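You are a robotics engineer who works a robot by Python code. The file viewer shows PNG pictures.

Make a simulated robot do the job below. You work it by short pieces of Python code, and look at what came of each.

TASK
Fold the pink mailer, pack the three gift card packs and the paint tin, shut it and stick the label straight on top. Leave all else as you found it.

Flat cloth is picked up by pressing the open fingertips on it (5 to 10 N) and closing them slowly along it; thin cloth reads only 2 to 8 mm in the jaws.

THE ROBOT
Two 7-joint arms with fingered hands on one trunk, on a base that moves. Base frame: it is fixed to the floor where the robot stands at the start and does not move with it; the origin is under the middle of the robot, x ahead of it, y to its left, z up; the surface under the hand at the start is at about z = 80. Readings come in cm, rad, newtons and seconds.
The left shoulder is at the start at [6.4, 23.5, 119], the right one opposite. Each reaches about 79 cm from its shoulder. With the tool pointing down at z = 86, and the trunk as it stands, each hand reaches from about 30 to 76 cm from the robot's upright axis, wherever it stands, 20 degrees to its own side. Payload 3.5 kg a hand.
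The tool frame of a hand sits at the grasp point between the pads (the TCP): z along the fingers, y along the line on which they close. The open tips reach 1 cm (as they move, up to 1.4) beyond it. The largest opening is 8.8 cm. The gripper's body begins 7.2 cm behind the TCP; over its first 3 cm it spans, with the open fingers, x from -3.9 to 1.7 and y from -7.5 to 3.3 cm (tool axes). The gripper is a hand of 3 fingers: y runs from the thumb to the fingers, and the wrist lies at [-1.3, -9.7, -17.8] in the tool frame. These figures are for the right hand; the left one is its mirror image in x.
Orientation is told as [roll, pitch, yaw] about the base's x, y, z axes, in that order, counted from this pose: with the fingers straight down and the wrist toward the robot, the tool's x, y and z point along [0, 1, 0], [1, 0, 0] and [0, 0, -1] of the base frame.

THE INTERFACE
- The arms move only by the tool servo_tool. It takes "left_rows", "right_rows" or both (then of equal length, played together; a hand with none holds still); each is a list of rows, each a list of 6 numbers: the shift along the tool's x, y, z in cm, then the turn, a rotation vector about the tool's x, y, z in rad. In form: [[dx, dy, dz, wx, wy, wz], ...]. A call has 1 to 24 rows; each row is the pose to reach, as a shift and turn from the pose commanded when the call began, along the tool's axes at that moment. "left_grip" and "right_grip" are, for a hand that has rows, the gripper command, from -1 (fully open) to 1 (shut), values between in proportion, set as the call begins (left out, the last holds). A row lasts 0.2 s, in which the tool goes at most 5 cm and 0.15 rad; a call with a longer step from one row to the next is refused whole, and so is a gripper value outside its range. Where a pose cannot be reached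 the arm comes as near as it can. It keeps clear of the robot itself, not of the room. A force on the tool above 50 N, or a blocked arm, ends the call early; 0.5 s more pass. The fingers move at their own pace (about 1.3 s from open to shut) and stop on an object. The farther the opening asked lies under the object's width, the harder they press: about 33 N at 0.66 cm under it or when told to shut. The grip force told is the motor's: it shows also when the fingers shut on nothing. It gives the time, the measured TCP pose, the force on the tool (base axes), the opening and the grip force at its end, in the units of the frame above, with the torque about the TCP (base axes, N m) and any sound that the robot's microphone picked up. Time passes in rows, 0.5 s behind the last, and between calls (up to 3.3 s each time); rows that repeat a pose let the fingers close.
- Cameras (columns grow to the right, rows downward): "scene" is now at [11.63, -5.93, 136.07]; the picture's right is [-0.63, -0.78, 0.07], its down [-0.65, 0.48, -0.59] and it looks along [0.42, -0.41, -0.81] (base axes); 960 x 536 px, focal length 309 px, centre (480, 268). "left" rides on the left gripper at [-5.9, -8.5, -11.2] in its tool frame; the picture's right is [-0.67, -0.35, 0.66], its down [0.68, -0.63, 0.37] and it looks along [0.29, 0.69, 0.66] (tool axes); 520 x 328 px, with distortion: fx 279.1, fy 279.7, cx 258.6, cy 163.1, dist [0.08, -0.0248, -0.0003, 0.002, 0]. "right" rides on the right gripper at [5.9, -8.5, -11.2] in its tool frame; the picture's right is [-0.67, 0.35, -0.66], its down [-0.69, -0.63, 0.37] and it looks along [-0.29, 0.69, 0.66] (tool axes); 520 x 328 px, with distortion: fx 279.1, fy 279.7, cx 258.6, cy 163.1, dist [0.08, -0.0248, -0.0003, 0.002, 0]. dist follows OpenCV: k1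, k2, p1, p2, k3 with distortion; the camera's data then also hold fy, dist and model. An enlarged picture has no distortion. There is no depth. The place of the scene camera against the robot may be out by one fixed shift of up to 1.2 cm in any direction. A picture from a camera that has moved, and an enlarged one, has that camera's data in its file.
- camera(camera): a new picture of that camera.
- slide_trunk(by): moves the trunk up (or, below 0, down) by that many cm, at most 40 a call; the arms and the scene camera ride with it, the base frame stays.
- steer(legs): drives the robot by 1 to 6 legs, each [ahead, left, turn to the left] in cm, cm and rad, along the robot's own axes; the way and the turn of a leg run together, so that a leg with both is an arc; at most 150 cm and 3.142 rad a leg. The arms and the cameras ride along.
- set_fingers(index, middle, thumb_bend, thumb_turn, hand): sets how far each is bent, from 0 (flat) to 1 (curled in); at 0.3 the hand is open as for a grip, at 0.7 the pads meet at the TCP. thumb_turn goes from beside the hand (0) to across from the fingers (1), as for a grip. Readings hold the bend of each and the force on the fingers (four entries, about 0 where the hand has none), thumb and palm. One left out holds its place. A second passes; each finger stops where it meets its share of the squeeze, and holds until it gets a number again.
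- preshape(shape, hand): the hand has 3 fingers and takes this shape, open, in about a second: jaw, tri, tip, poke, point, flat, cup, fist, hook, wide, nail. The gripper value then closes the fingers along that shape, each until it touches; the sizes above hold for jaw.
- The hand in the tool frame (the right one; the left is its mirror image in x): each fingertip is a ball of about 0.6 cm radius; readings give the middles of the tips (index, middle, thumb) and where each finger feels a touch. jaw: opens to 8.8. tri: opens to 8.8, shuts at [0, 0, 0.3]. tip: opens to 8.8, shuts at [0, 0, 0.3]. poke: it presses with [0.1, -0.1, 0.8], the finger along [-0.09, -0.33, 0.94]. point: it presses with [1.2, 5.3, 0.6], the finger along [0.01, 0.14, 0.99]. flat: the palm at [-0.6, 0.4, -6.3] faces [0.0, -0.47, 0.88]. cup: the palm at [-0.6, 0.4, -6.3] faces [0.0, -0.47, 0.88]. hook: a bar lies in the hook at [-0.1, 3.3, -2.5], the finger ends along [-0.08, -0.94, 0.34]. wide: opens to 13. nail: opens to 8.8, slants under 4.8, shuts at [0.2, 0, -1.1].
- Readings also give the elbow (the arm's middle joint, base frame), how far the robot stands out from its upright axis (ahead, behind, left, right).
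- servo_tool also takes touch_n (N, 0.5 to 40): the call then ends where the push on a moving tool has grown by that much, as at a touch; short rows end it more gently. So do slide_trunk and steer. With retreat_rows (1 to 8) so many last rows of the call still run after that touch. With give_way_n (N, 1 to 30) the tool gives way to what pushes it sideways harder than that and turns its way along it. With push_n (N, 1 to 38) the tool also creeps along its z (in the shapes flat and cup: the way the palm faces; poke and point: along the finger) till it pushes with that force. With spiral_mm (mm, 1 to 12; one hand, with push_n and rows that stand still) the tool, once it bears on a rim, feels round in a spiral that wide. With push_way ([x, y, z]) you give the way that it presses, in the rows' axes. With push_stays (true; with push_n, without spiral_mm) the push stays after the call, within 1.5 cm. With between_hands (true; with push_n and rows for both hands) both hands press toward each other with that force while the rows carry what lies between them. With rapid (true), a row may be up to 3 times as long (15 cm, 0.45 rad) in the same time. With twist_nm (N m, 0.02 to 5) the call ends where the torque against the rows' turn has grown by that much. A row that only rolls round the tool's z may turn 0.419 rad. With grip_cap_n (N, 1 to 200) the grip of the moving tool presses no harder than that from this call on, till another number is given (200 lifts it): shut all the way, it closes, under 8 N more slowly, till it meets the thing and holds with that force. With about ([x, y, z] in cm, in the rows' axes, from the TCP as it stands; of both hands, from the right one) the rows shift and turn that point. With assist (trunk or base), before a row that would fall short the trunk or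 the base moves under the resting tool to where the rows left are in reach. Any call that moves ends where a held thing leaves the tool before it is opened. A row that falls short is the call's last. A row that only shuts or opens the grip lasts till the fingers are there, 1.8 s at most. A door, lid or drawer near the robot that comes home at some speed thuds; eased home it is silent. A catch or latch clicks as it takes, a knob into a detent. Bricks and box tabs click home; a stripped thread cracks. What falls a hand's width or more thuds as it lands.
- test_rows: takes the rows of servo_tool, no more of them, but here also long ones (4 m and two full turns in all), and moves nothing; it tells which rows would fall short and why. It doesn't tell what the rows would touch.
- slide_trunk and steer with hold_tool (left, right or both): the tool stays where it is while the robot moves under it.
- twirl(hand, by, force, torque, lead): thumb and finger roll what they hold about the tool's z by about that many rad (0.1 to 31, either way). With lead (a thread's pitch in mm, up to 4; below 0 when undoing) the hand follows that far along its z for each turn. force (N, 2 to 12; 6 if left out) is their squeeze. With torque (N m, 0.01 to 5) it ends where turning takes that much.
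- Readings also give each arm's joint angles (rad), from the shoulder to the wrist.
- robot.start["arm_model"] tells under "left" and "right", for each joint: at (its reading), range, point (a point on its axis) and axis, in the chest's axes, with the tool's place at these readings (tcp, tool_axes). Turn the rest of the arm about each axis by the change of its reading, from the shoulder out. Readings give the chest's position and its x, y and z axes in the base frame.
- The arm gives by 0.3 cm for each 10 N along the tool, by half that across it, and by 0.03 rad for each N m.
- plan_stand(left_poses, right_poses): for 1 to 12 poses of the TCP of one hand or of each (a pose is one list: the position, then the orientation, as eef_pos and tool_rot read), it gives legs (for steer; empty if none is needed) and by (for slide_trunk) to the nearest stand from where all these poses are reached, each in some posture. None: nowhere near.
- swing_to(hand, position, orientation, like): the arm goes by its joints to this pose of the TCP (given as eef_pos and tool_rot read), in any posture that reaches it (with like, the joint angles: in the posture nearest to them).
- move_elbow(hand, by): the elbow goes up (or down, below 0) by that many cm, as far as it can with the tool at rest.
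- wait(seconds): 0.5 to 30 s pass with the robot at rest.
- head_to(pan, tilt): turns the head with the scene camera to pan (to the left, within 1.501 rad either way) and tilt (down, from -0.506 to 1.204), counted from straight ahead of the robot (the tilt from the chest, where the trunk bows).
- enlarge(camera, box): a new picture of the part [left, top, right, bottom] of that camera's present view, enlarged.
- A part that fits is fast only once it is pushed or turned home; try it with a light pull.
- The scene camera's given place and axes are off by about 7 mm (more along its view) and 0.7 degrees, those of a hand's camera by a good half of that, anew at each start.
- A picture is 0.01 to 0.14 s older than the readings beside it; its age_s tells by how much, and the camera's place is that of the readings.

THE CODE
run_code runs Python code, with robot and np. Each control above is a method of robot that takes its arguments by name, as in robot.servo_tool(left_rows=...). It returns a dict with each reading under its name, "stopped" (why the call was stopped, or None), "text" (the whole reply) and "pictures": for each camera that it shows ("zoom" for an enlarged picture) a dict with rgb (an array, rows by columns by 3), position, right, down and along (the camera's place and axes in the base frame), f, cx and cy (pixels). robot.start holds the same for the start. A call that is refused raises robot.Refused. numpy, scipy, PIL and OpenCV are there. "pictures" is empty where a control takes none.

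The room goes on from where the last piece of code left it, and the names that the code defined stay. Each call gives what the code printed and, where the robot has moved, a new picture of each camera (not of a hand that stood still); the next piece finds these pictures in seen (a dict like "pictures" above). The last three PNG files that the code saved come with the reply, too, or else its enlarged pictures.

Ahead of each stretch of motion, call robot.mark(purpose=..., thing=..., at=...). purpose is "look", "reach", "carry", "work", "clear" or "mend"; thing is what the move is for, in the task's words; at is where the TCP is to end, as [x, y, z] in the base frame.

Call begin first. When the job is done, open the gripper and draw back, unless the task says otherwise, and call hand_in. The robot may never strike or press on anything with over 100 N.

Request:
begin()

```text
The code runs in /workdir/runs/start0.
t: 0.0
left_eef_pos: [55.81, -3.11, 102.35]
left_tool_rot: [0.003, 0.002, 0.0]
left_force: [0.0, -0.4, 0.1]
left_wrist_torque: [0.0, -0.03, 0.0]
left_opening: 8.74
left_grasp_force: 0.1
left_shape: jaw
left_bend: [0.3, 0.3, 0.3, 0.97]
left_finger forces: [0.1, 0.0, 0.0, 0.0, 0.0, 0.1]
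left_fingertips: [[-0.54, 4.85, 0.24], [0.86, 5.07, 0.28], [0.02, -4.99, 0.07]]
left_joint angles: [1.466, 0.403, -1.0, 1.496, 1.391, -1.962, 1.878]
left_elbow: [35.96, 24.46, 114.69]
right_eef_pos: [31.86, -41.88, 101.18]
right_tool_rot: [0.001, 0.0, 0.0]
right_force: [0.2, 0.2, -0.7]
right_wrist_torque: [0.02, 0.0, 0.04]
right_opening: 8.74
right_grasp_force: 0.1
right_shape: jaw
right_bend: [0.3, 0.3, 0.3, 0.97]
right_finger forces: [0.0, 0.0, 0.1, 0.0, 0.0, 0.1]
right_fingertips: [[0.49, 4.9, 0.15], [-0.88, 5.0, 0.3], [0.0, -5.02, 0.12]]
right_joint angles: [0.335, 2.546, -0.871, 2.443, 0.529, -0.089, 1.73]
right_elbow: [3.24, -42.93, 141.09]
trunk travel left (down, up): [-25.5, 20.0]
robot x, y, heading: [0.17, -0.08, 0.004]
stands out: [62.3, 23.0, 31.5, 50.6]
chest position: [0.45, -0.1, 117.89]
chest axes: [[0.994, 0.0002, -0.1092], [0.0, 1.0, 0.0014], [0.1092, -0.0014, 0.994]]
head pan, tilt: [-0.682, 0.857]
at 0 s; pictures: scene, right, left
```

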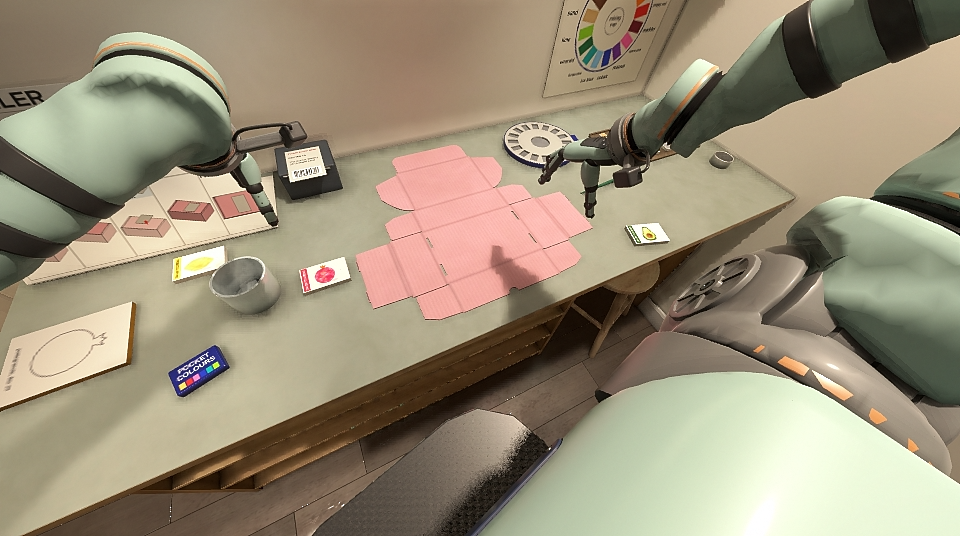

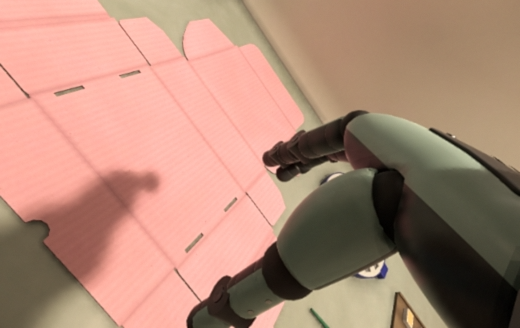

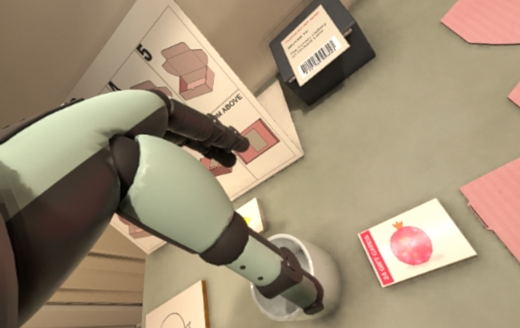

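```python
import numpy as np, json
from PIL import Image
print(robot.start.keys())
for k,v in robot.start['pictures'].items():
    print(k,{a:(b if a!='rgb' else b.shape) for a,b in v.items()})
print(json.dumps(robot.start['arm_model'],default=str))
r=robot.enlarge(camera='scene',box=[340,130,620,330])
r=robot.enlarge(camera='scene',box=[0,120,360,330])
r=robot.enlarge(camera='left',box=[50,0,320,240])
print(r['text'])
```

```text
dict_keys(['stopped', 'text', 't', 'left_eef_pos', 'left_tool_rot', 'left_force', 'left_wrist_torque', 'left_opening', 'left_grasp_force', 'left_shape', 'left_bend', 'left_finger forces', 'left_fingertips', 'left_joint angles', 'left_elbow', 'right_eef_pos', 'right_tool_rot', 'right_force', 'right_wrist_torque', 'right_opening', 'right_grasp_force', 'right_shape', 'right_bend', 'right_finger forces', 'right_fingertips', 'right_joint angles', 'right_elbow', 'trunk travel left (down, up)', 'robot x, y, heading', 'stands out', 'chest position', 'chest axes', 'head pan, tilt', 'pictures', 'arm_model'])
scene {'position': array([ 11.63,  -5.93, 136.07]), 'right': array([-0.627 , -0.776 ,  0.0678]), 'down': array([-0.6542,  0.4773, -0.5866]), 'along': array([ 0.4229, -0.4122, -0.807 ]), 'f': 308.7, 'cx': 480.0, 'cy': 268.0, 'age_s': 0.07, 'rgb': (536, 960, 3)}
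right {'position': array([ 23.51, -35.84, 112.42]), 'right': array([ 0.3498, -0.6711,  0.6536]), 'down': array([-0.6301, -0.6849, -0.366 ]), 'along': array([ 0.6933, -0.2838, -0.6624]), 'f': 279.1, 'cx': 258.6, 'cy': 163.1, 'fy': 279.7, 'dist': array([ 0.08  , -0.0248, -0.0003,  0.002 ,  0.    ]), 'model': 'radial', 'age_s': 0.098, 'rgb': (328, 520, 3)}
left {'position': array([ 47.21,  -8.95, 113.79]), 'right': array([-0.3491, -0.6694, -0.6558]), 'down': array([-0.6308,  0.6854, -0.3638]), 'along': array([ 0.6929,  0.2867, -0.6615]), 'f': 279.1, 'cx': 258.6, 'cy': 163.1, 'fy': 279.7, 'dist': array([ 0.08  , -0.0248, -0.0003,  0.002 ,  0.    ]), 'model': 'radial', 'age_s': 0.068, 'rgb': (328, 520, 3)}
{"left": {"at": [1.46625, 0.40352, -1.00025, 1.49662, 1.39068, -1.96175, 1.87728], "range": [[-1.15192, 2.96706], [-0.40143, 2.56563], [-2.56563, 2.56563], [0.03491, 2.51327], [-2.86234, 2.86234], [-2.86234, 2.86234], [-3.00197, 3.00197]], "point": [[3.71, 17.46, 0.07], [5.69, 23.68, 1.77], [14.62, 24.84, 1.17], [35.89, 24.81, 0.52], [40.68, 16.75, 2.59], [44.86, -1.58, 7.51], [48.63, -1.59, 3.51]], "axis": [[0.0006, -0.9557, -0.2942], [0.102, -0.2926, 0.9508], [-0.9894, -0.1291, 0.0664], [-0.03, -0.2654, -0.9637], [-0.215, 0.9433, -0.2531], [-0.9438, 0.2606, -0.2034], [-0.6864, 0.001, 0.7273]], "slides": [false, false, false, false, false, false, false], "tcp": [56.45, -2.87, -9.09], "tool_axes": [[-0.0004, 1.0, -0.0018], [0.9939, 0.0006, 0.1105], [0.1105, -0.0017, -0.9939]]}, "right": {"at": [0.33475, 2.54556, -0.87127, 2.44311, 0.52901, -0.08971, 1.73032], "range": [[-1.15192, 2.96706], [-0.40143, 2.56563], [-2.56563, 2.56563], [0.03491, 2.51327], [-2.86234, 2.86234], [-2.86234, 2.86234], [-3.00197, 3.00197]], "point": [[3.7, -17.14, 0.12], [4.36, -23.84, 0.24], [2.48, -29.0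, 7.42], [0.44, -42.64, 23.61], [8.02, -44.25, 17.96], [21.16, -42.77, 3.71], [24.94, -42.78, -0.29]], "axis": [[-0.0009, -0.9549, 0.2968], [-0.9438, -0.0974, -0.316], [-0.2072, -0.5704, 0.7948], [0.5563, 0.5996, 0.5754], [0.6762, 0.0759, -0.7328], [0.9652, 0.1381, 0.2223], [0.686, -0.001, -0.7276]], "slides": [false, false, false, false, false, false, false], "tcp": [32.75, -41.53, -12.9], "tool_axes": [[-0.0002, 1.0, -0.0015], [0.9939, 0.0003, 0.1099], [0.1099, -0.0015, -0.9939]]}}
1.40 times; it has an f, cx and cy of its own
at 0 s; pictures: 002_zoom.png, 003_zoom.png, 004_zoom.png
```

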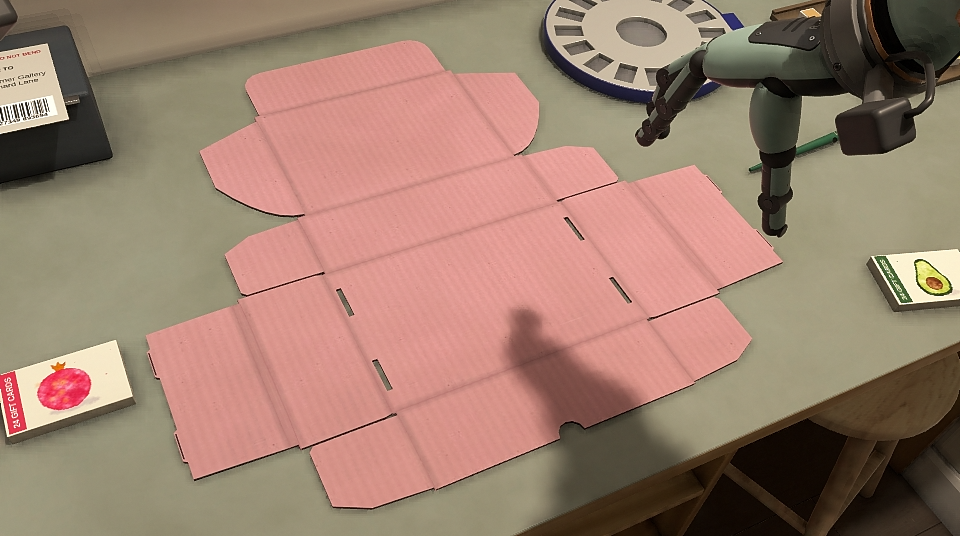

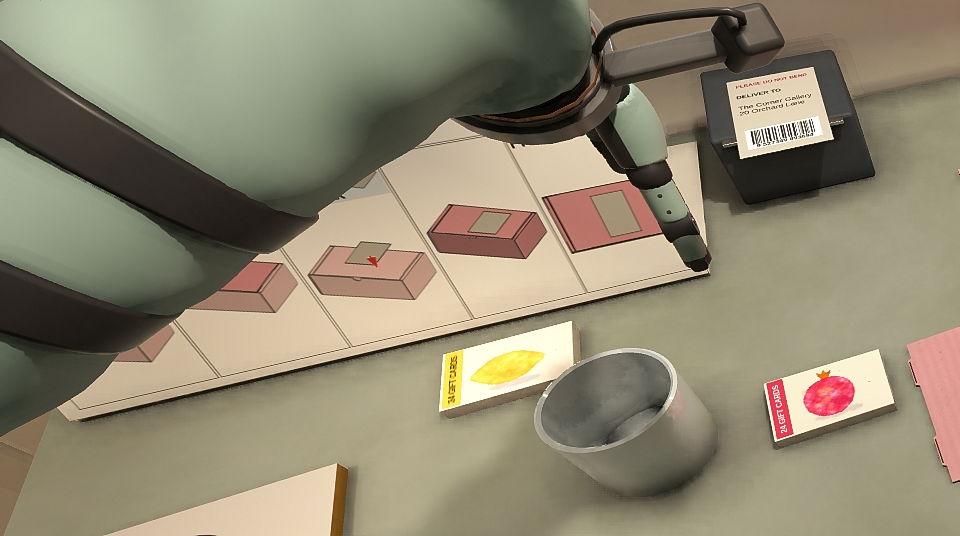

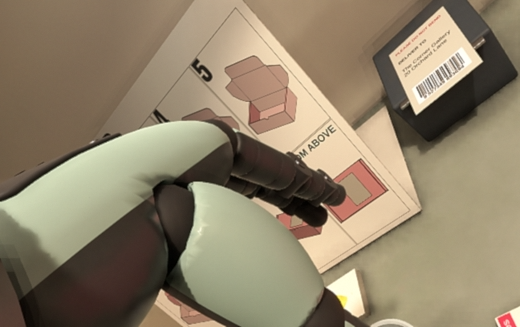

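```python
import cv2
from scipy.spatial.transform import Rotation as Rot
def ray(p,u,v):
    x=(u-p['cx'])/p['f']; y=(v-p['cy'])/p.get('fy',p['f'])
    if 'dist' in p and p['dist'] is not None and np.any(np.array(p['dist'])!=0):
        K=np.array([[p['f'],0,p['cx']],[0,p.get('fy',p['f']),p['cy']],[0,0,1]])
        x,y=cv2.undistortPoints(np.array([[[u,v]]],float),K,np.array(p['dist']))[0,0]
    d=np.array(p['along'])+x*np.array(p['right'])+y*np.array(p['down'])
    return np.array(p['position']),d/np.linalg.norm(d)
def onz(p,u,v,z=80):
    o,d=ray(p,u,v); return o+d*(z-o[2])/d[2]
def proj(p,P):
    P=np.atleast_2d(np.array(P,float))-p['position']
    x=P@p['right'];y=P@p['down'];z=P@p['along']
    x=x/z;y=y/z
    if 'dist' in p and p['dist'] is not None:
        k1,k2,p1,p2,k3=p['dist']; r2=x*x+y*y
        s=1+k1*r2+k2*r2**2+k3*r2**3
        x,y=x*s+2*p1*x*y+p2*(r2+2*x*x),y*s+p1*(r2+2*y*y)+2*p2*x*y
    return np.stack([p['cx']+p['f']*x,p['cy']+p.get('fy',p['f'])*y],1)
def tri(obs):
    A=np.zeros((3,3));b=np.zeros(3)
    rs=[ray(*o) for o in obs]
    for o,d in rs:
        M=np.eye(3)-np.outer(d,d);A+=M;b+=M@o
    X=np.linalg.solve(A,b)
    return X,[round(float(np.linalg.norm(np.cross(X-o,d))),2) for o,d in rs]
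def ortho(p,x0,x1,y0,y1,z=80,s=15,name=None,grid=5):
    xs=np.arange(x1,x0,-1/s);ys=np.arange(y1,y0,-1/s)
    X,Y=np.meshgrid(xs,ys,indexing='ij')
    uv=proj(p,np.stack([X.ravel(),Y.ravel(),np.full(X.size,z)],1)).astype(np.float32)
    im=cv2.remap(np.ascontiguousarray(p['rgb']),uv[:,0].reshape(X.shape),uv[:,1].reshape(X.shape),cv2.INTER_CUBIC)
    if grid:
        for x in np.arange(np.ceil(x0/grid)*grid,x1,grid):
            r=int(round((x1-x)*s));cv2.line(im,(0,r),(12,r),(0,0,255),1);cv2.putText(im,str(int(x)),(14,r+4),0,0.4,(0,0,255),1)
            for y in np.arange(np.ceil(y0/grid)*grid,y1,grid):
                c=int(round((y1-y)*s));cv2.drawMarker(im,(c,r),(0,0,255),cv2.MARKER_CROSS,5,1)
        for y in np.arange(np.ceil(y0/grid)*grid,y1,grid):
            c=int(round((y1-y)*s));cv2.putText(im,str(int(y)),(c-10,12),0,0.4,(0,0,255),1)
    if name: Image.fromarray(im).save(name)
    return im
S0=robot.start['pictures']
Z0=robot.enlarge(camera='scene',box=[340,130,620,330])['pictures']['zoom']
print({a:b for a,b in Z0.items() if a!='rgb'})
ortho(S0['scene'],10,90,-90,50,80,8,'o1.png',10)
ortho(Z0,20,78,-58,-3,80,17,'o2.png',5)
ortho(S0['right'],20,78,-58,-3,80,17,'o3.png',5)
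```

```text
{'position': array([ 11.63,  -5.93, 136.07]), 'right': array([-0.627 , -0.776 ,  0.0678]), 'down': array([-0.6542,  0.4773, -0.5866]), 'along': array([ 0.4229, -0.4122, -0.807 ]), 'f': 827.3, 'cx': 480.0, 'cy': 369.8, 'age_s': 0.07}
at 0 s; pictures: o1.png, o2.png, o3.png
```

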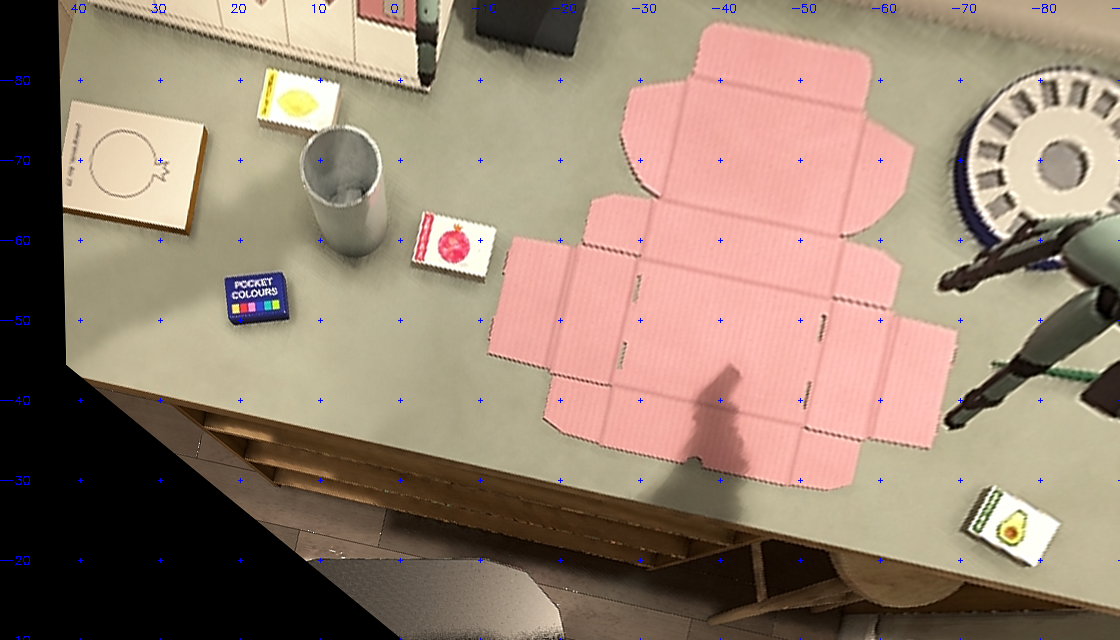

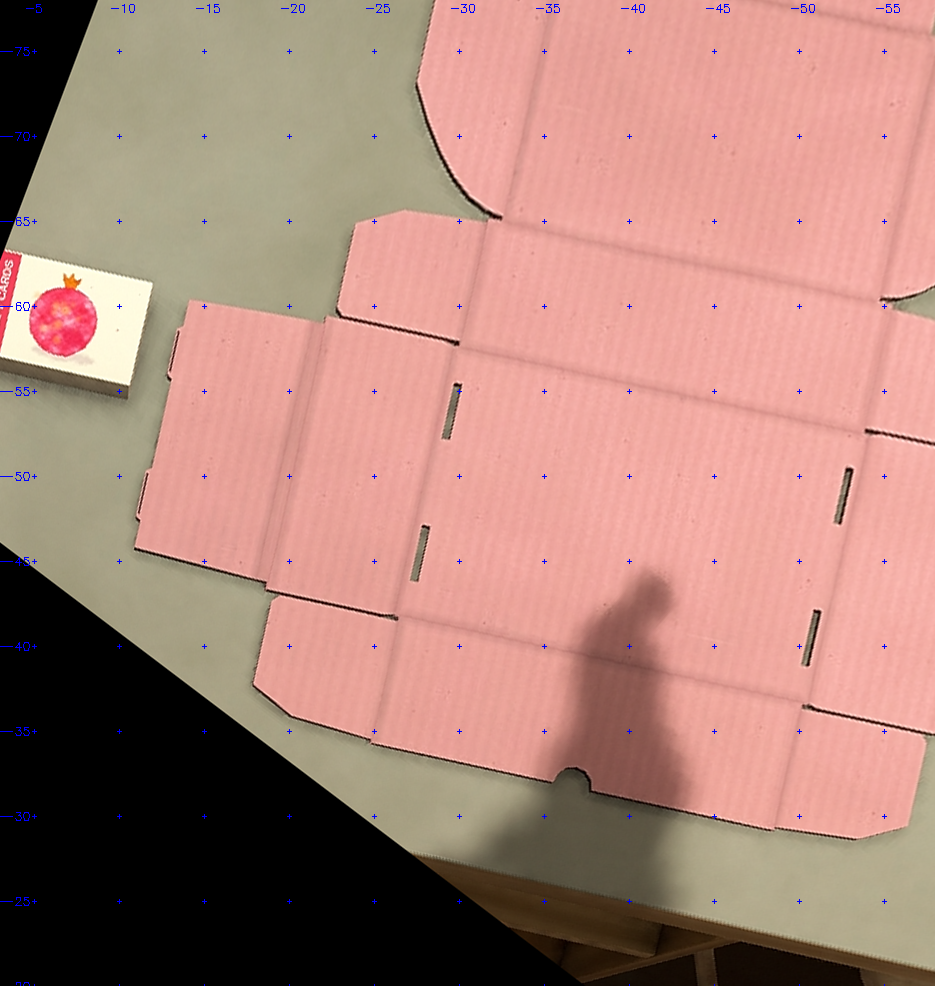

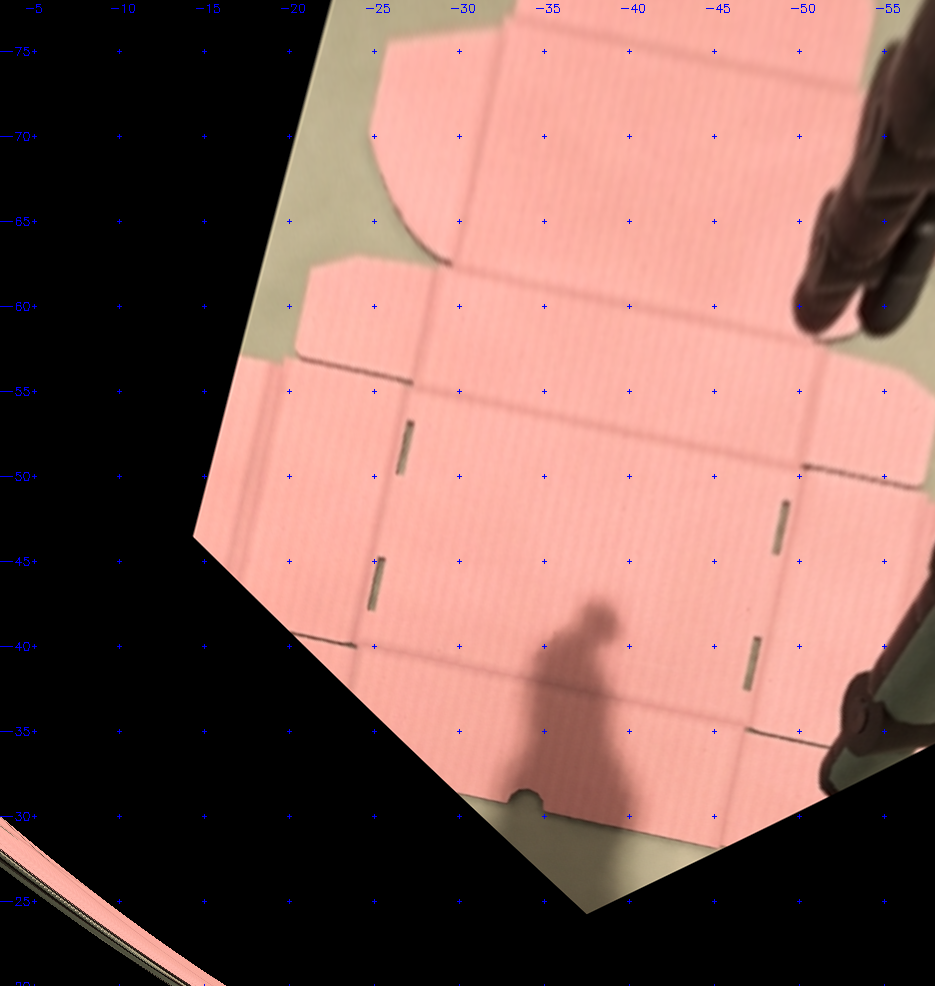

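```python
Z1=robot.enlarge(camera='scene',box=[345,230,505,325])['pictures']['zoom']
Z2=robot.enlarge(camera='scene',box=[470,180,630,290])['pictures']['zoom']
Z3=robot.enlarge(camera='scene',box=[365,135,535,245])['pictures']['zoom']
```

```text
at 0 s; pictures: 006_zoom.png, 007_zoom.png, 008_zoom.png
```

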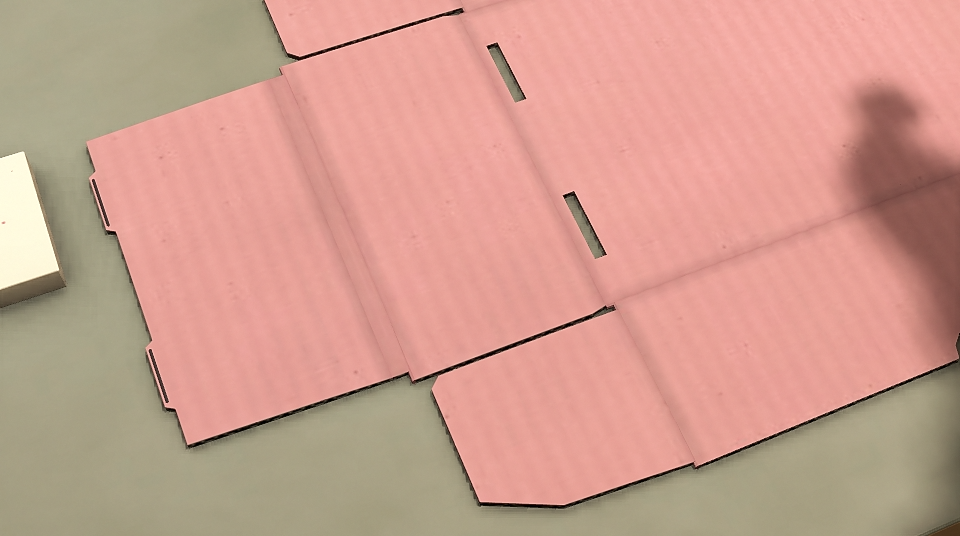

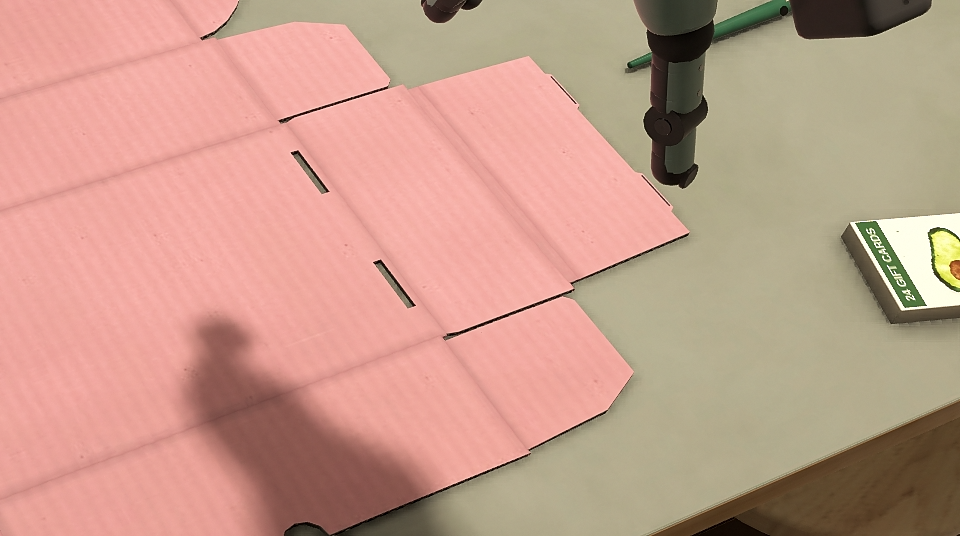

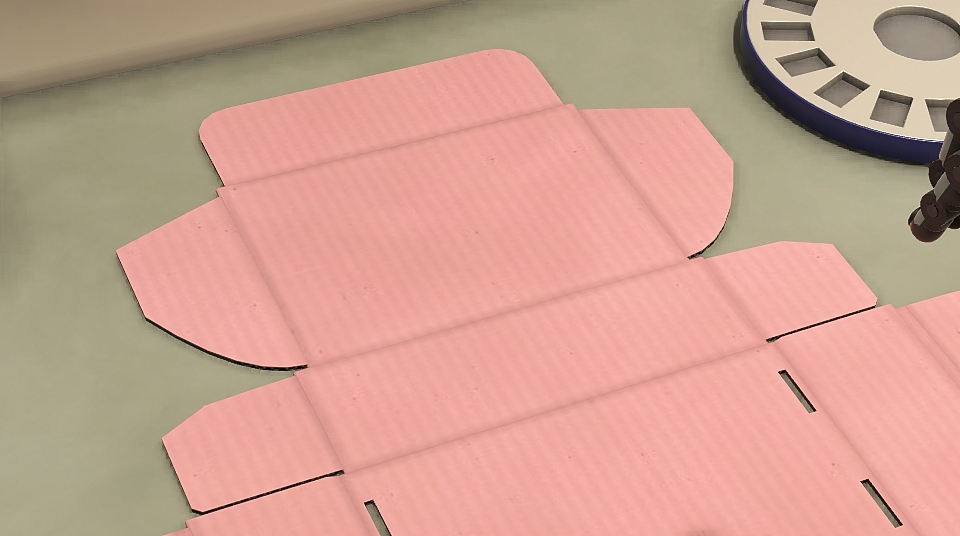

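```python
ZH=robot.enlarge(camera='scene',box=[520,110,680,230])['pictures']['zoom']
ZL=robot.enlarge(camera='left',box=[255,0,395,120])['pictures']['zoom']
ZD=robot.enlarge(camera='scene',box=[220,110,380,230])['pictures']['zoom']
R0=np.array([[0,1,0],[1,0,0],[0,0,-1.]]).T
def Rof(rpy): return Rot.from_euler('xyz',rpy).as_matrix()@R0
def rpyof(R): return Rot.from_matrix(R@R0.T).as_euler('xyz')
st=robot.start
for h in ['left','right']:
    R=Rof(st[h+'_tool_rot']);P=np.array(st[h+'_eef_pos'])
    tips=P+np.array(st[h+'_fingertips'])@R.T
    print(h,tips,proj(S0['scene'],tips),proj(ZH if h=='right' else ZD,tips),proj(S0[h],tips))
```

```text
left [[ 60.65950706  -3.64927757 102.09868157]
 [ 60.87943502  -2.24916387 102.06244182]
 [ 50.8198701   -3.08979009 102.29004045]] [[252.3486303  195.68600228]
 [242.03349982 198.58519505]
 [269.68290538 235.67743746]] [[267.20146244 382.71153204]
 [221.12921784 395.66069625]
 [344.624522   561.33216964]] [[249.93942452 154.10065277]
 [235.76716099 166.55519642]
 [315.82102202 306.67036596]]
right [[ 36.76       -41.38985025 101.03049007]
 [ 36.86       -42.75969956 100.87912015]
 [ 26.84       -41.87988    101.06000006]] [[534.12917881 194.10904569]
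 [539.03535238 191.51461474]
 [579.69134805 227.01540778]] [[185.76647795 375.6680991 ]
 [207.67976633 364.08014513]
 [389.26864494 522.64345399]] [[272.5611356  157.30364525]
 [284.83042918 171.28454094]
 [204.25945169 316.49451164]]
at 0 s; pictures: 009_zoom.png, 010_zoom.png, 011_zoom.png
```

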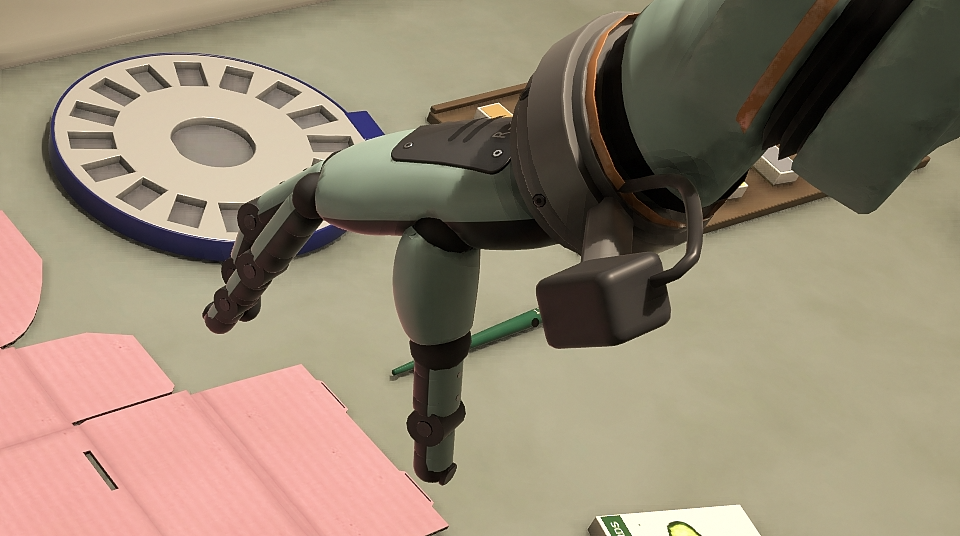

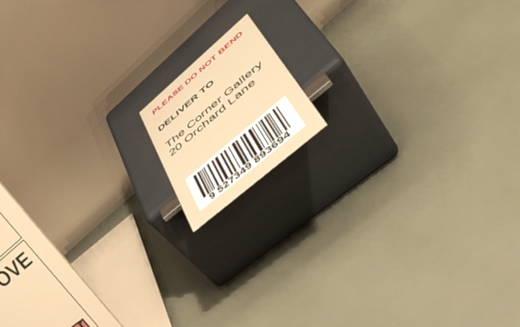

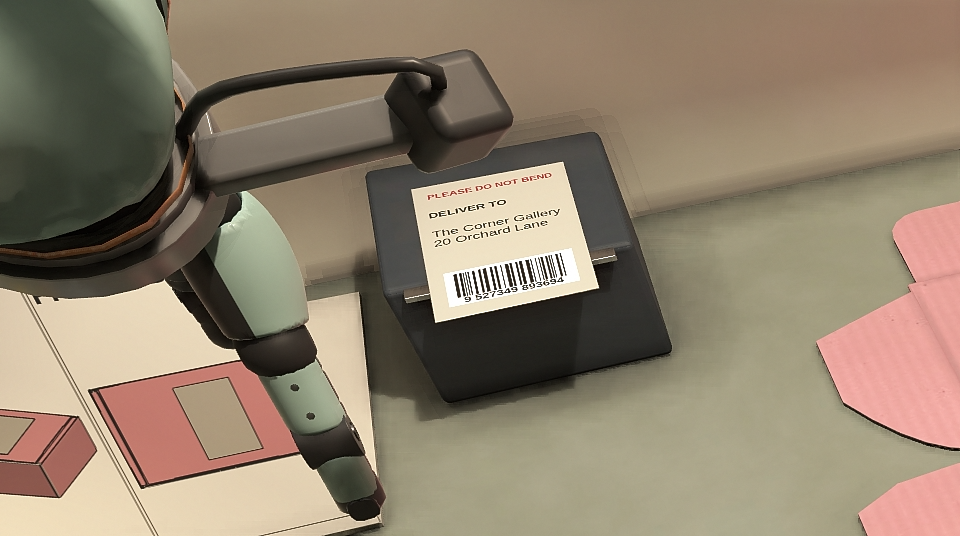

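```python
ZR1=robot.enlarge(camera='right',box=[20,0,320,260])['pictures']['zoom']
ZL2=robot.enlarge(camera='left',box=[220,120,520,328])['pictures']['zoom']
ZT=robot.enlarge(camera='scene',box=[130,235,370,410])['pictures']['zoom']
for z in (ZR1,ZL2,ZT): print({a:(b if a!='rgb' else b.shape) for a,b in z.items()})
```

```text
{'position': array([ 23.51, -35.84, 112.42]), 'right': array([ 0.3498, -0.6711,  0.6536]), 'down': array([-0.6301, -0.6849, -0.366 ]), 'along': array([ 0.6933, -0.2838, -0.6624]), 'f': 359.9, 'cx': 332.4, 'cy': 204.2, 'age_s': 0.098, 'rgb': (327, 520, 3)}
{'position': array([ 47.21,  -8.95, 113.79]), 'right': array([-0.3491, -0.6694, -0.6558]), 'down': array([-0.6308,  0.6854, -0.3638]), 'along': array([ 0.6929,  0.2867, -0.6615]), 'f': 448.7, 'cx': 105.3, 'cy': 68.8, 'age_s': 0.068, 'rgb': (327, 520, 3)}
{'position': array([ 11.63,  -5.93, 136.07]), 'right': array([-0.627 , -0.776 ,  0.0678]), 'down': array([-0.6542,  0.4773, -0.5866]), 'along': array([ 0.4229, -0.4122, -0.807 ]), 'f': 945.5, 'cx': 1184.5, 'cy': 101.1, 'age_s': 0.07, 'rgb': (536, 960, 3)}
at 0 s; pictures: 012_zoom.png, 013_zoom.png, 014_zoom.png
```

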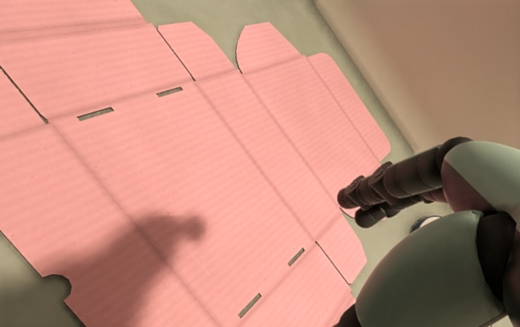

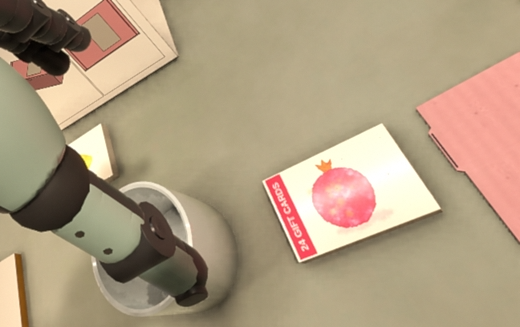

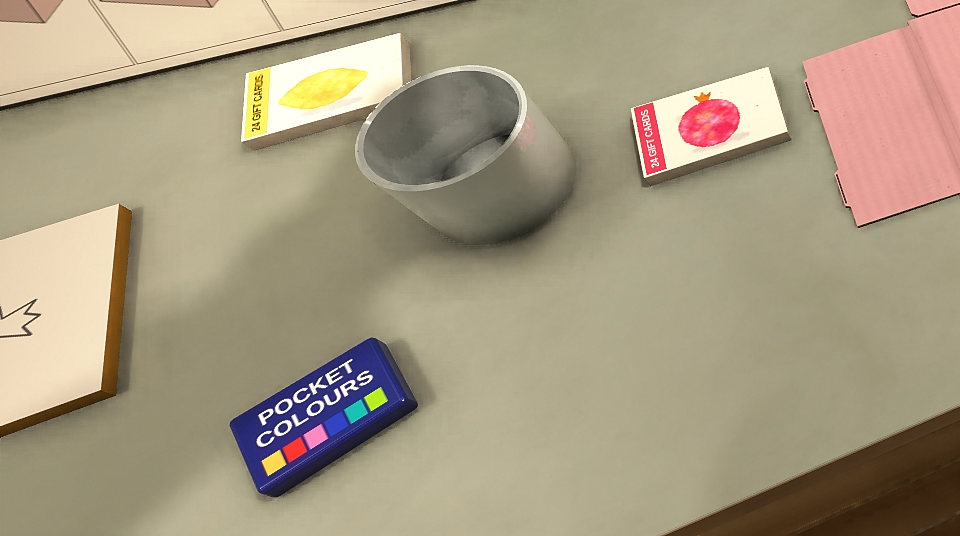

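```python
ZA=robot.enlarge(camera='scene',box=[570,130,810,270])['pictures']['zoom']
ZB=robot.enlarge(camera='scene',box=[0,60,300,290])['pictures']['zoom']
ZF=robot.enlarge(camera='scene',box=[300,250,780,530])['pictures']['zoom']
```

```text
at 0 s; pictures: 015_zoom.png, 016_zoom.png, 017_zoom.png
```

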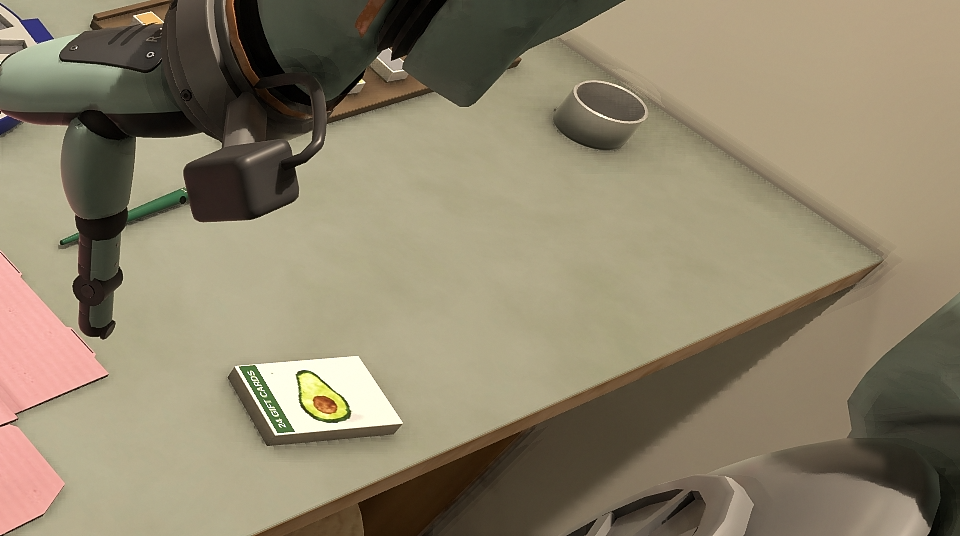

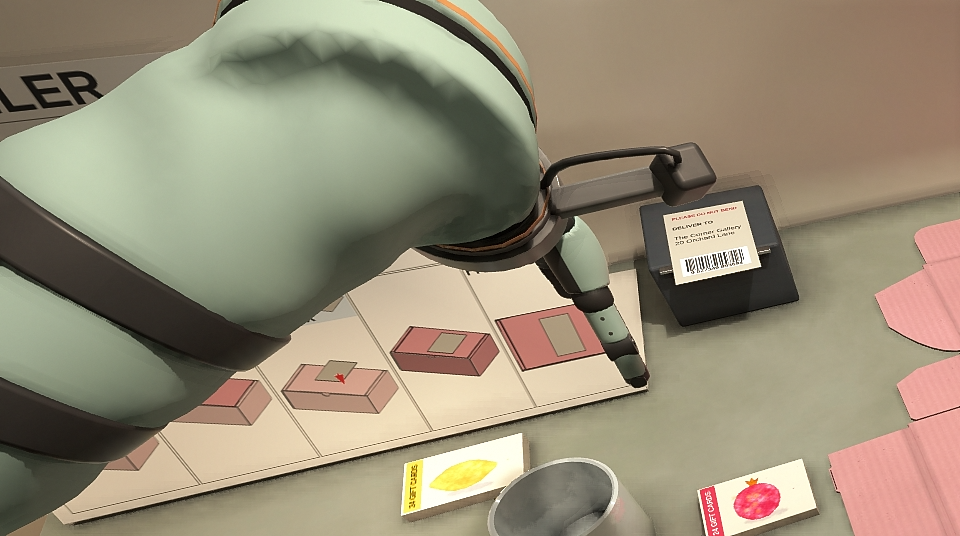

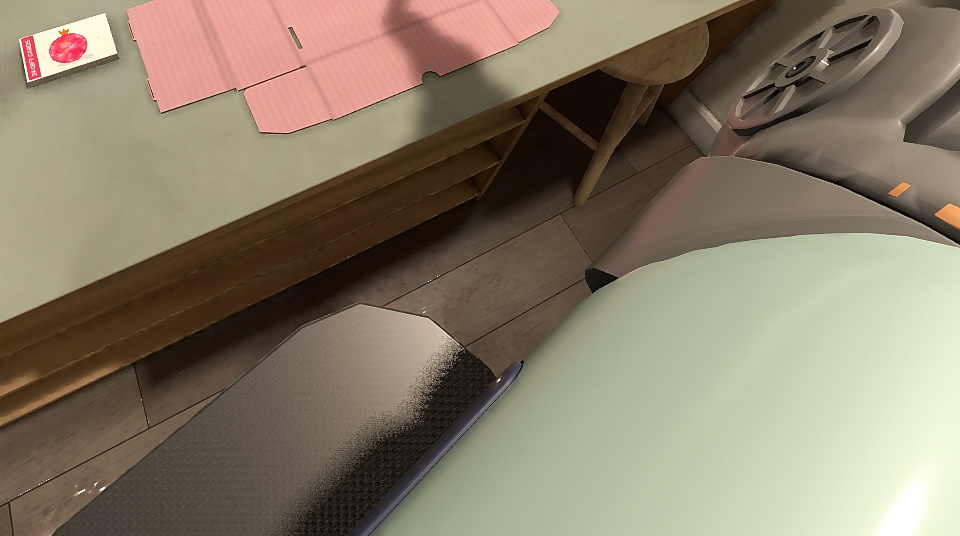

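```python
from scipy.optimize import least_squares
def corr(p,c):
    # c: shift (3) and rotvec (3) in the camera's own axes
    A=np.stack([p['right'],p['down'],p['along']],1)
    U,_,Vt=np.linalg.svd(A);A=U@Vt
    A2=A@Rot.from_rotvec(c[3:6]).as_matrix()
    q=dict(p);q['position']=np.array(p['position'])+A@c[:3];q['right'],q['down'],q['along']=A2.T
    return q
obs={ # name: [(pic,cam,u,v)]
'sLF':[(Z1,0,506.5,72),(ZR1,1,170,92)],'sLN':[(Z1,0,585,225),(ZR1,1,95,114)],
'sRF':[(Z2,0,310,172),(ZR1,1,296,257)],'sRN':[(Z2,0,394.5,284),(ZR1,1,250,305)],
'lf1':[(Z3,0,117,251),(ZR1,1,269,22)],'lf2':[(Z3,0,146,317),(ZR1,1,245,24)],
'e1':[(Z3,0,162,439),(ZR1,1,191,21)],
'ro':[(Z1,0,87,141),(ZL2,2,417,108)],
'p1':[(ZT,0,631,107),(ZL2,2,263,181)],'p2':[(ZT,0,768,68),(ZL2,2,382,124)],'p3':[(ZT,0,787,131),(ZL2,2,441,209)],'p4':[(ZT,0,645,178),(ZL2,2,299,261)],
'l1':[(ZD,0,411,189),(ZL,2,139,110)],'l2':[(ZD,0,563,162),(ZL,2,247,14)],'l3':[(ZD,0,598,289),(ZL,2,328,124)],'l4':[(ZD,0,436,321),(ZL,2,193,232)]}
known=[([36.76,-41.39,101.03],ZH,0,220,317),([26.84,-41.88,101.06],ZH,0,434,468),([50.82,-3.09,102.29],ZD,0,366,497),
([36.76,-41.39,101.03],ZR1,1,349,197),([36.86,-42.76,100.88],ZR1,1,366,216),([60.66,-3.65,102.1],ZL2,2,77,40),([60.88,-2.25,102.06],ZL2,2,55,61)]
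names=list(obs)
X0=np.array([tri([(o[0],o[2],o[3]) for o in obs[n]])[0] for n in names])
def res(x):
    C=x[:18].reshape(3,6);X=x[19:].reshape(-1,3);zb=x[18];r=[]
    for i,n in enumerate(names):
        for p,c,u,v in obs[n]:
            r+=list((proj(corr(p,C[c]),X[i])[0]-[u,v])/1.2)
        if i<8:r.append((X[i,2]-zb)/0.15)
    for P,p,c,u,v in known:
        r+=list((proj(corr(p,C[c]),P)[0]-[u,v])/4)
    r+=list(C[0]/[1.2,1.2,1.2,.012,.012,.012])+list(C[1]/[.4,.4,.4,.007,.007,.007])+list(C[2]/[.4,.4,.4,.007,.007,.007])
    r.append((zb-80.2)/1)
    return np.array(r)
s=least_squares(res,np.r_[np.zeros(18),80.2,X0.ravel()])
C=s.x[:18].reshape(3,6);np.set_printoptions(precision=3,suppress=True,linewidth=150)
print(C,s.x[18],s.cost);XX=dict(zip(names,s.x[19:].reshape(-1,3)))
for n in names:print(n,XX[n])
CAL={'scene':C[0],'right':C[1],'left':C[2]}
ortho(corr(S0['scene'],C[0]),10,95,-90,50,s.x[18],8,'o1.png',10);
```

```text
[[-0.914  1.304  0.839 -0.012 -0.004 -0.003]
 [ 0.069 -0.095  0.149 -0.001  0.001  0.002]
 [ 0.454  0.532  0.277 -0.001  0.001  0.004]] 80.16428534605106 6.81605283038855
sLF [ 51.814 -27.     80.136]
sLN [ 43.793 -25.247  80.161]
sRF [ 47.    -48.977  80.17 ]
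sRN [ 39.031 -47.251  80.173]
lf1 [ 75.579 -26.089  80.142]
lf2 [ 70.179 -24.864  80.225]
e1 [ 62.339 -21.478  80.146]
ro [ 58.156 -12.161  80.16 ]
p1 [60.298 -1.453 81.084]
p2 [58.479 -9.951 80.745]
p3 [52.801 -8.715 80.901]
p4 [54.89  -0.109 80.611]
l1 [ 89.895 -11.544  87.383]
l2 [ 89.592 -19.262  86.339]
l3 [ 76.34  -16.121  87.688]
l4 [77.274 -8.761 88.401]
at 0 s; pictures: o1.png
```

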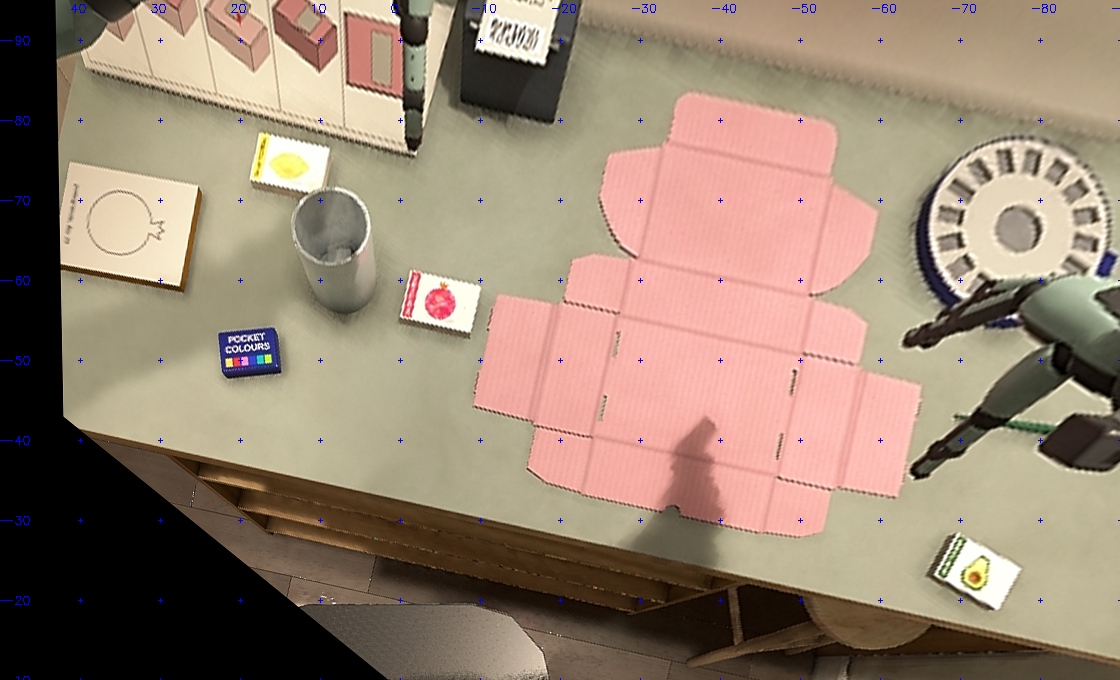

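```python
BO=np.array([45.41,-37.12,80.0]);TH=-0.2155
def Rz(a): return Rot.from_euler('z',a).as_matrix()
def Rx(a): return Rot.from_euler('x',a).as_matrix()
def Ry(a): return Rot.from_euler('y',a).as_matrix()
def W(p): return BO+np.array(p,float)@Rz(TH).T
def B(P): return (np.array(P,float)-BO)@Rz(TH)
def orthoB(p,x0,x1,y0,y1,z=0.2,s=15,name=None,grid=5):
    xs=np.arange(x1,x0,-1/s);ys=np.arange(y1,y0,-1/s)
    X,Y=np.meshgrid(xs,ys,indexing='ij')
    uv=proj(p,W(np.stack([X.ravel(),Y.ravel(),np.full(X.size,z)],1))).astype(np.float32)
    im=cv2.remap(np.ascontiguousarray(p['rgb']),uv[:,0].reshape(X.shape),uv[:,1].reshape(X.shape),cv2.INTER_CUBIC)
    if grid:
        for x in np.arange(np.ceil(x0/grid)*grid,x1,grid):
            r=int(round((x1-x)*s));cv2.putText(im,str(int(x)),(2,r+4),0,0.4,(0,0,255),1)
            for y in np.arange(np.ceil(y0/grid)*grid,y1,grid):
                c=int(round((y1-y)*s));cv2.drawMarker(im,(c,r),(0,0,255),cv2.MARKER_CROSS,5,1)
        for y in np.arange(np.ceil(y0/grid)*grid,y1,grid):
            c=int(round((y1-y)*s));cv2.putText(im,str(int(y)),(c-10,12),0,0.4,(0,0,255),1)
    if name: Image.fromarray(im).save(name)
    return im
orthoB(corr(Z0,CAL['scene']),-22,40,-31,31,0.17,18,'o1.png')
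for nm,p,pts in [('Z1',Z1,[(87,141),(187,443),(281,66),(412,379),(614,307),(461,11),(697,465),(565,505),(480,502),(433,391),(90,180),(106,230),(146,349),(164,406),(270,80),(391,378)]),
  ('Z2',Z2,[(528,57),(689,233),(404,86),(573,289),(447,337),(283,121),(528,454),(608,410),(633,371),(574,300)]),
  ('Z3',Z3,[(117,251),(146,317),(306,366),(218,188),(573,104),(689,108),(733,161),(690,257),(199,131),(500,49),(162,439),(205,405),(295,373),(343,472),(191,510)])]:
    for u,v in pts: print(nm,(u,v),B(onz(corr(p,CAL['scene']),u,v,80.17))[:2])
```

```text
Z1 (87, 141) [ 7.108 27.097]
Z1 (187, 443) [-7.083 27.117]
Z1 (281, 66) [ 7.851 19.328]
Z1 (412, 379) [-7.806 19.356]
Z1 (614, 307) [-7.923 11.685]
Z1 (461, 11) [ 7.841 11.804]
Z1 (697, 465) [-15.035  11.589]
Z1 (565, 505) [-14.561  16.298]
Z1 (480, 502) [-13.272  18.861]
Z1 (433, 391) [-8.565 18.85 ]
Z1 (90, 180) [ 5.235 27.432]
Z1 (106, 230) [ 2.741 27.448]
Z1 (146, 349) [-2.859 27.422]
Z1 (164, 406) [-5.358 27.447]
Z1 (270, 80) [ 7.324 19.93 ]
Z1 (391, 378) [-7.468 20.011]
Z2 (528, 57) [  7.121 -27.003]
Z2 (689, 233) [ -7.104 -27.043]
Z2 (404, 86) [  7.748 -19.253]
Z2 (573, 289) [ -7.817 -19.255]
Z2 (447, 337) [ -7.882 -11.83 ]
Z2 (283, 121) [  7.889 -11.801]
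Z2 (528, 454) [-15.046 -11.515]
Z2 (608, 410) [-14.516 -16.393]
Z2 (633, 371) [-13.139 -18.888]
Z2 (574, 300) [ -8.417 -18.88 ]
Z3 (117, 251) [27.075 17.236]
Z3 (146, 317) [21.63  17.252]
Z3 (306, 366) [15.232 10.986]
Z3 (218, 188) [30.126 10.812]
Z3 (573, 104) [ 30.023 -10.762]
Z3 (689, 108) [ 27.185 -17.096]
Z3 (733, 161) [ 21.775 -17.153]
Z3 (690, 257) [ 15.286 -10.913]
Z3 (199, 131) [35.351 10.273]
Z3 (500, 49) [36.639 -8.925]
Z3 (162, 439) [13.163 18.907]
Z3 (205, 405) [14.546 16.374]
Z3 (295, 373) [14.972 11.65 ]
Z3 (343, 472) [ 7.846 11.743]
Z3 (191, 510) [ 8.346 18.959]
at 0 s; pictures: o1.png
```

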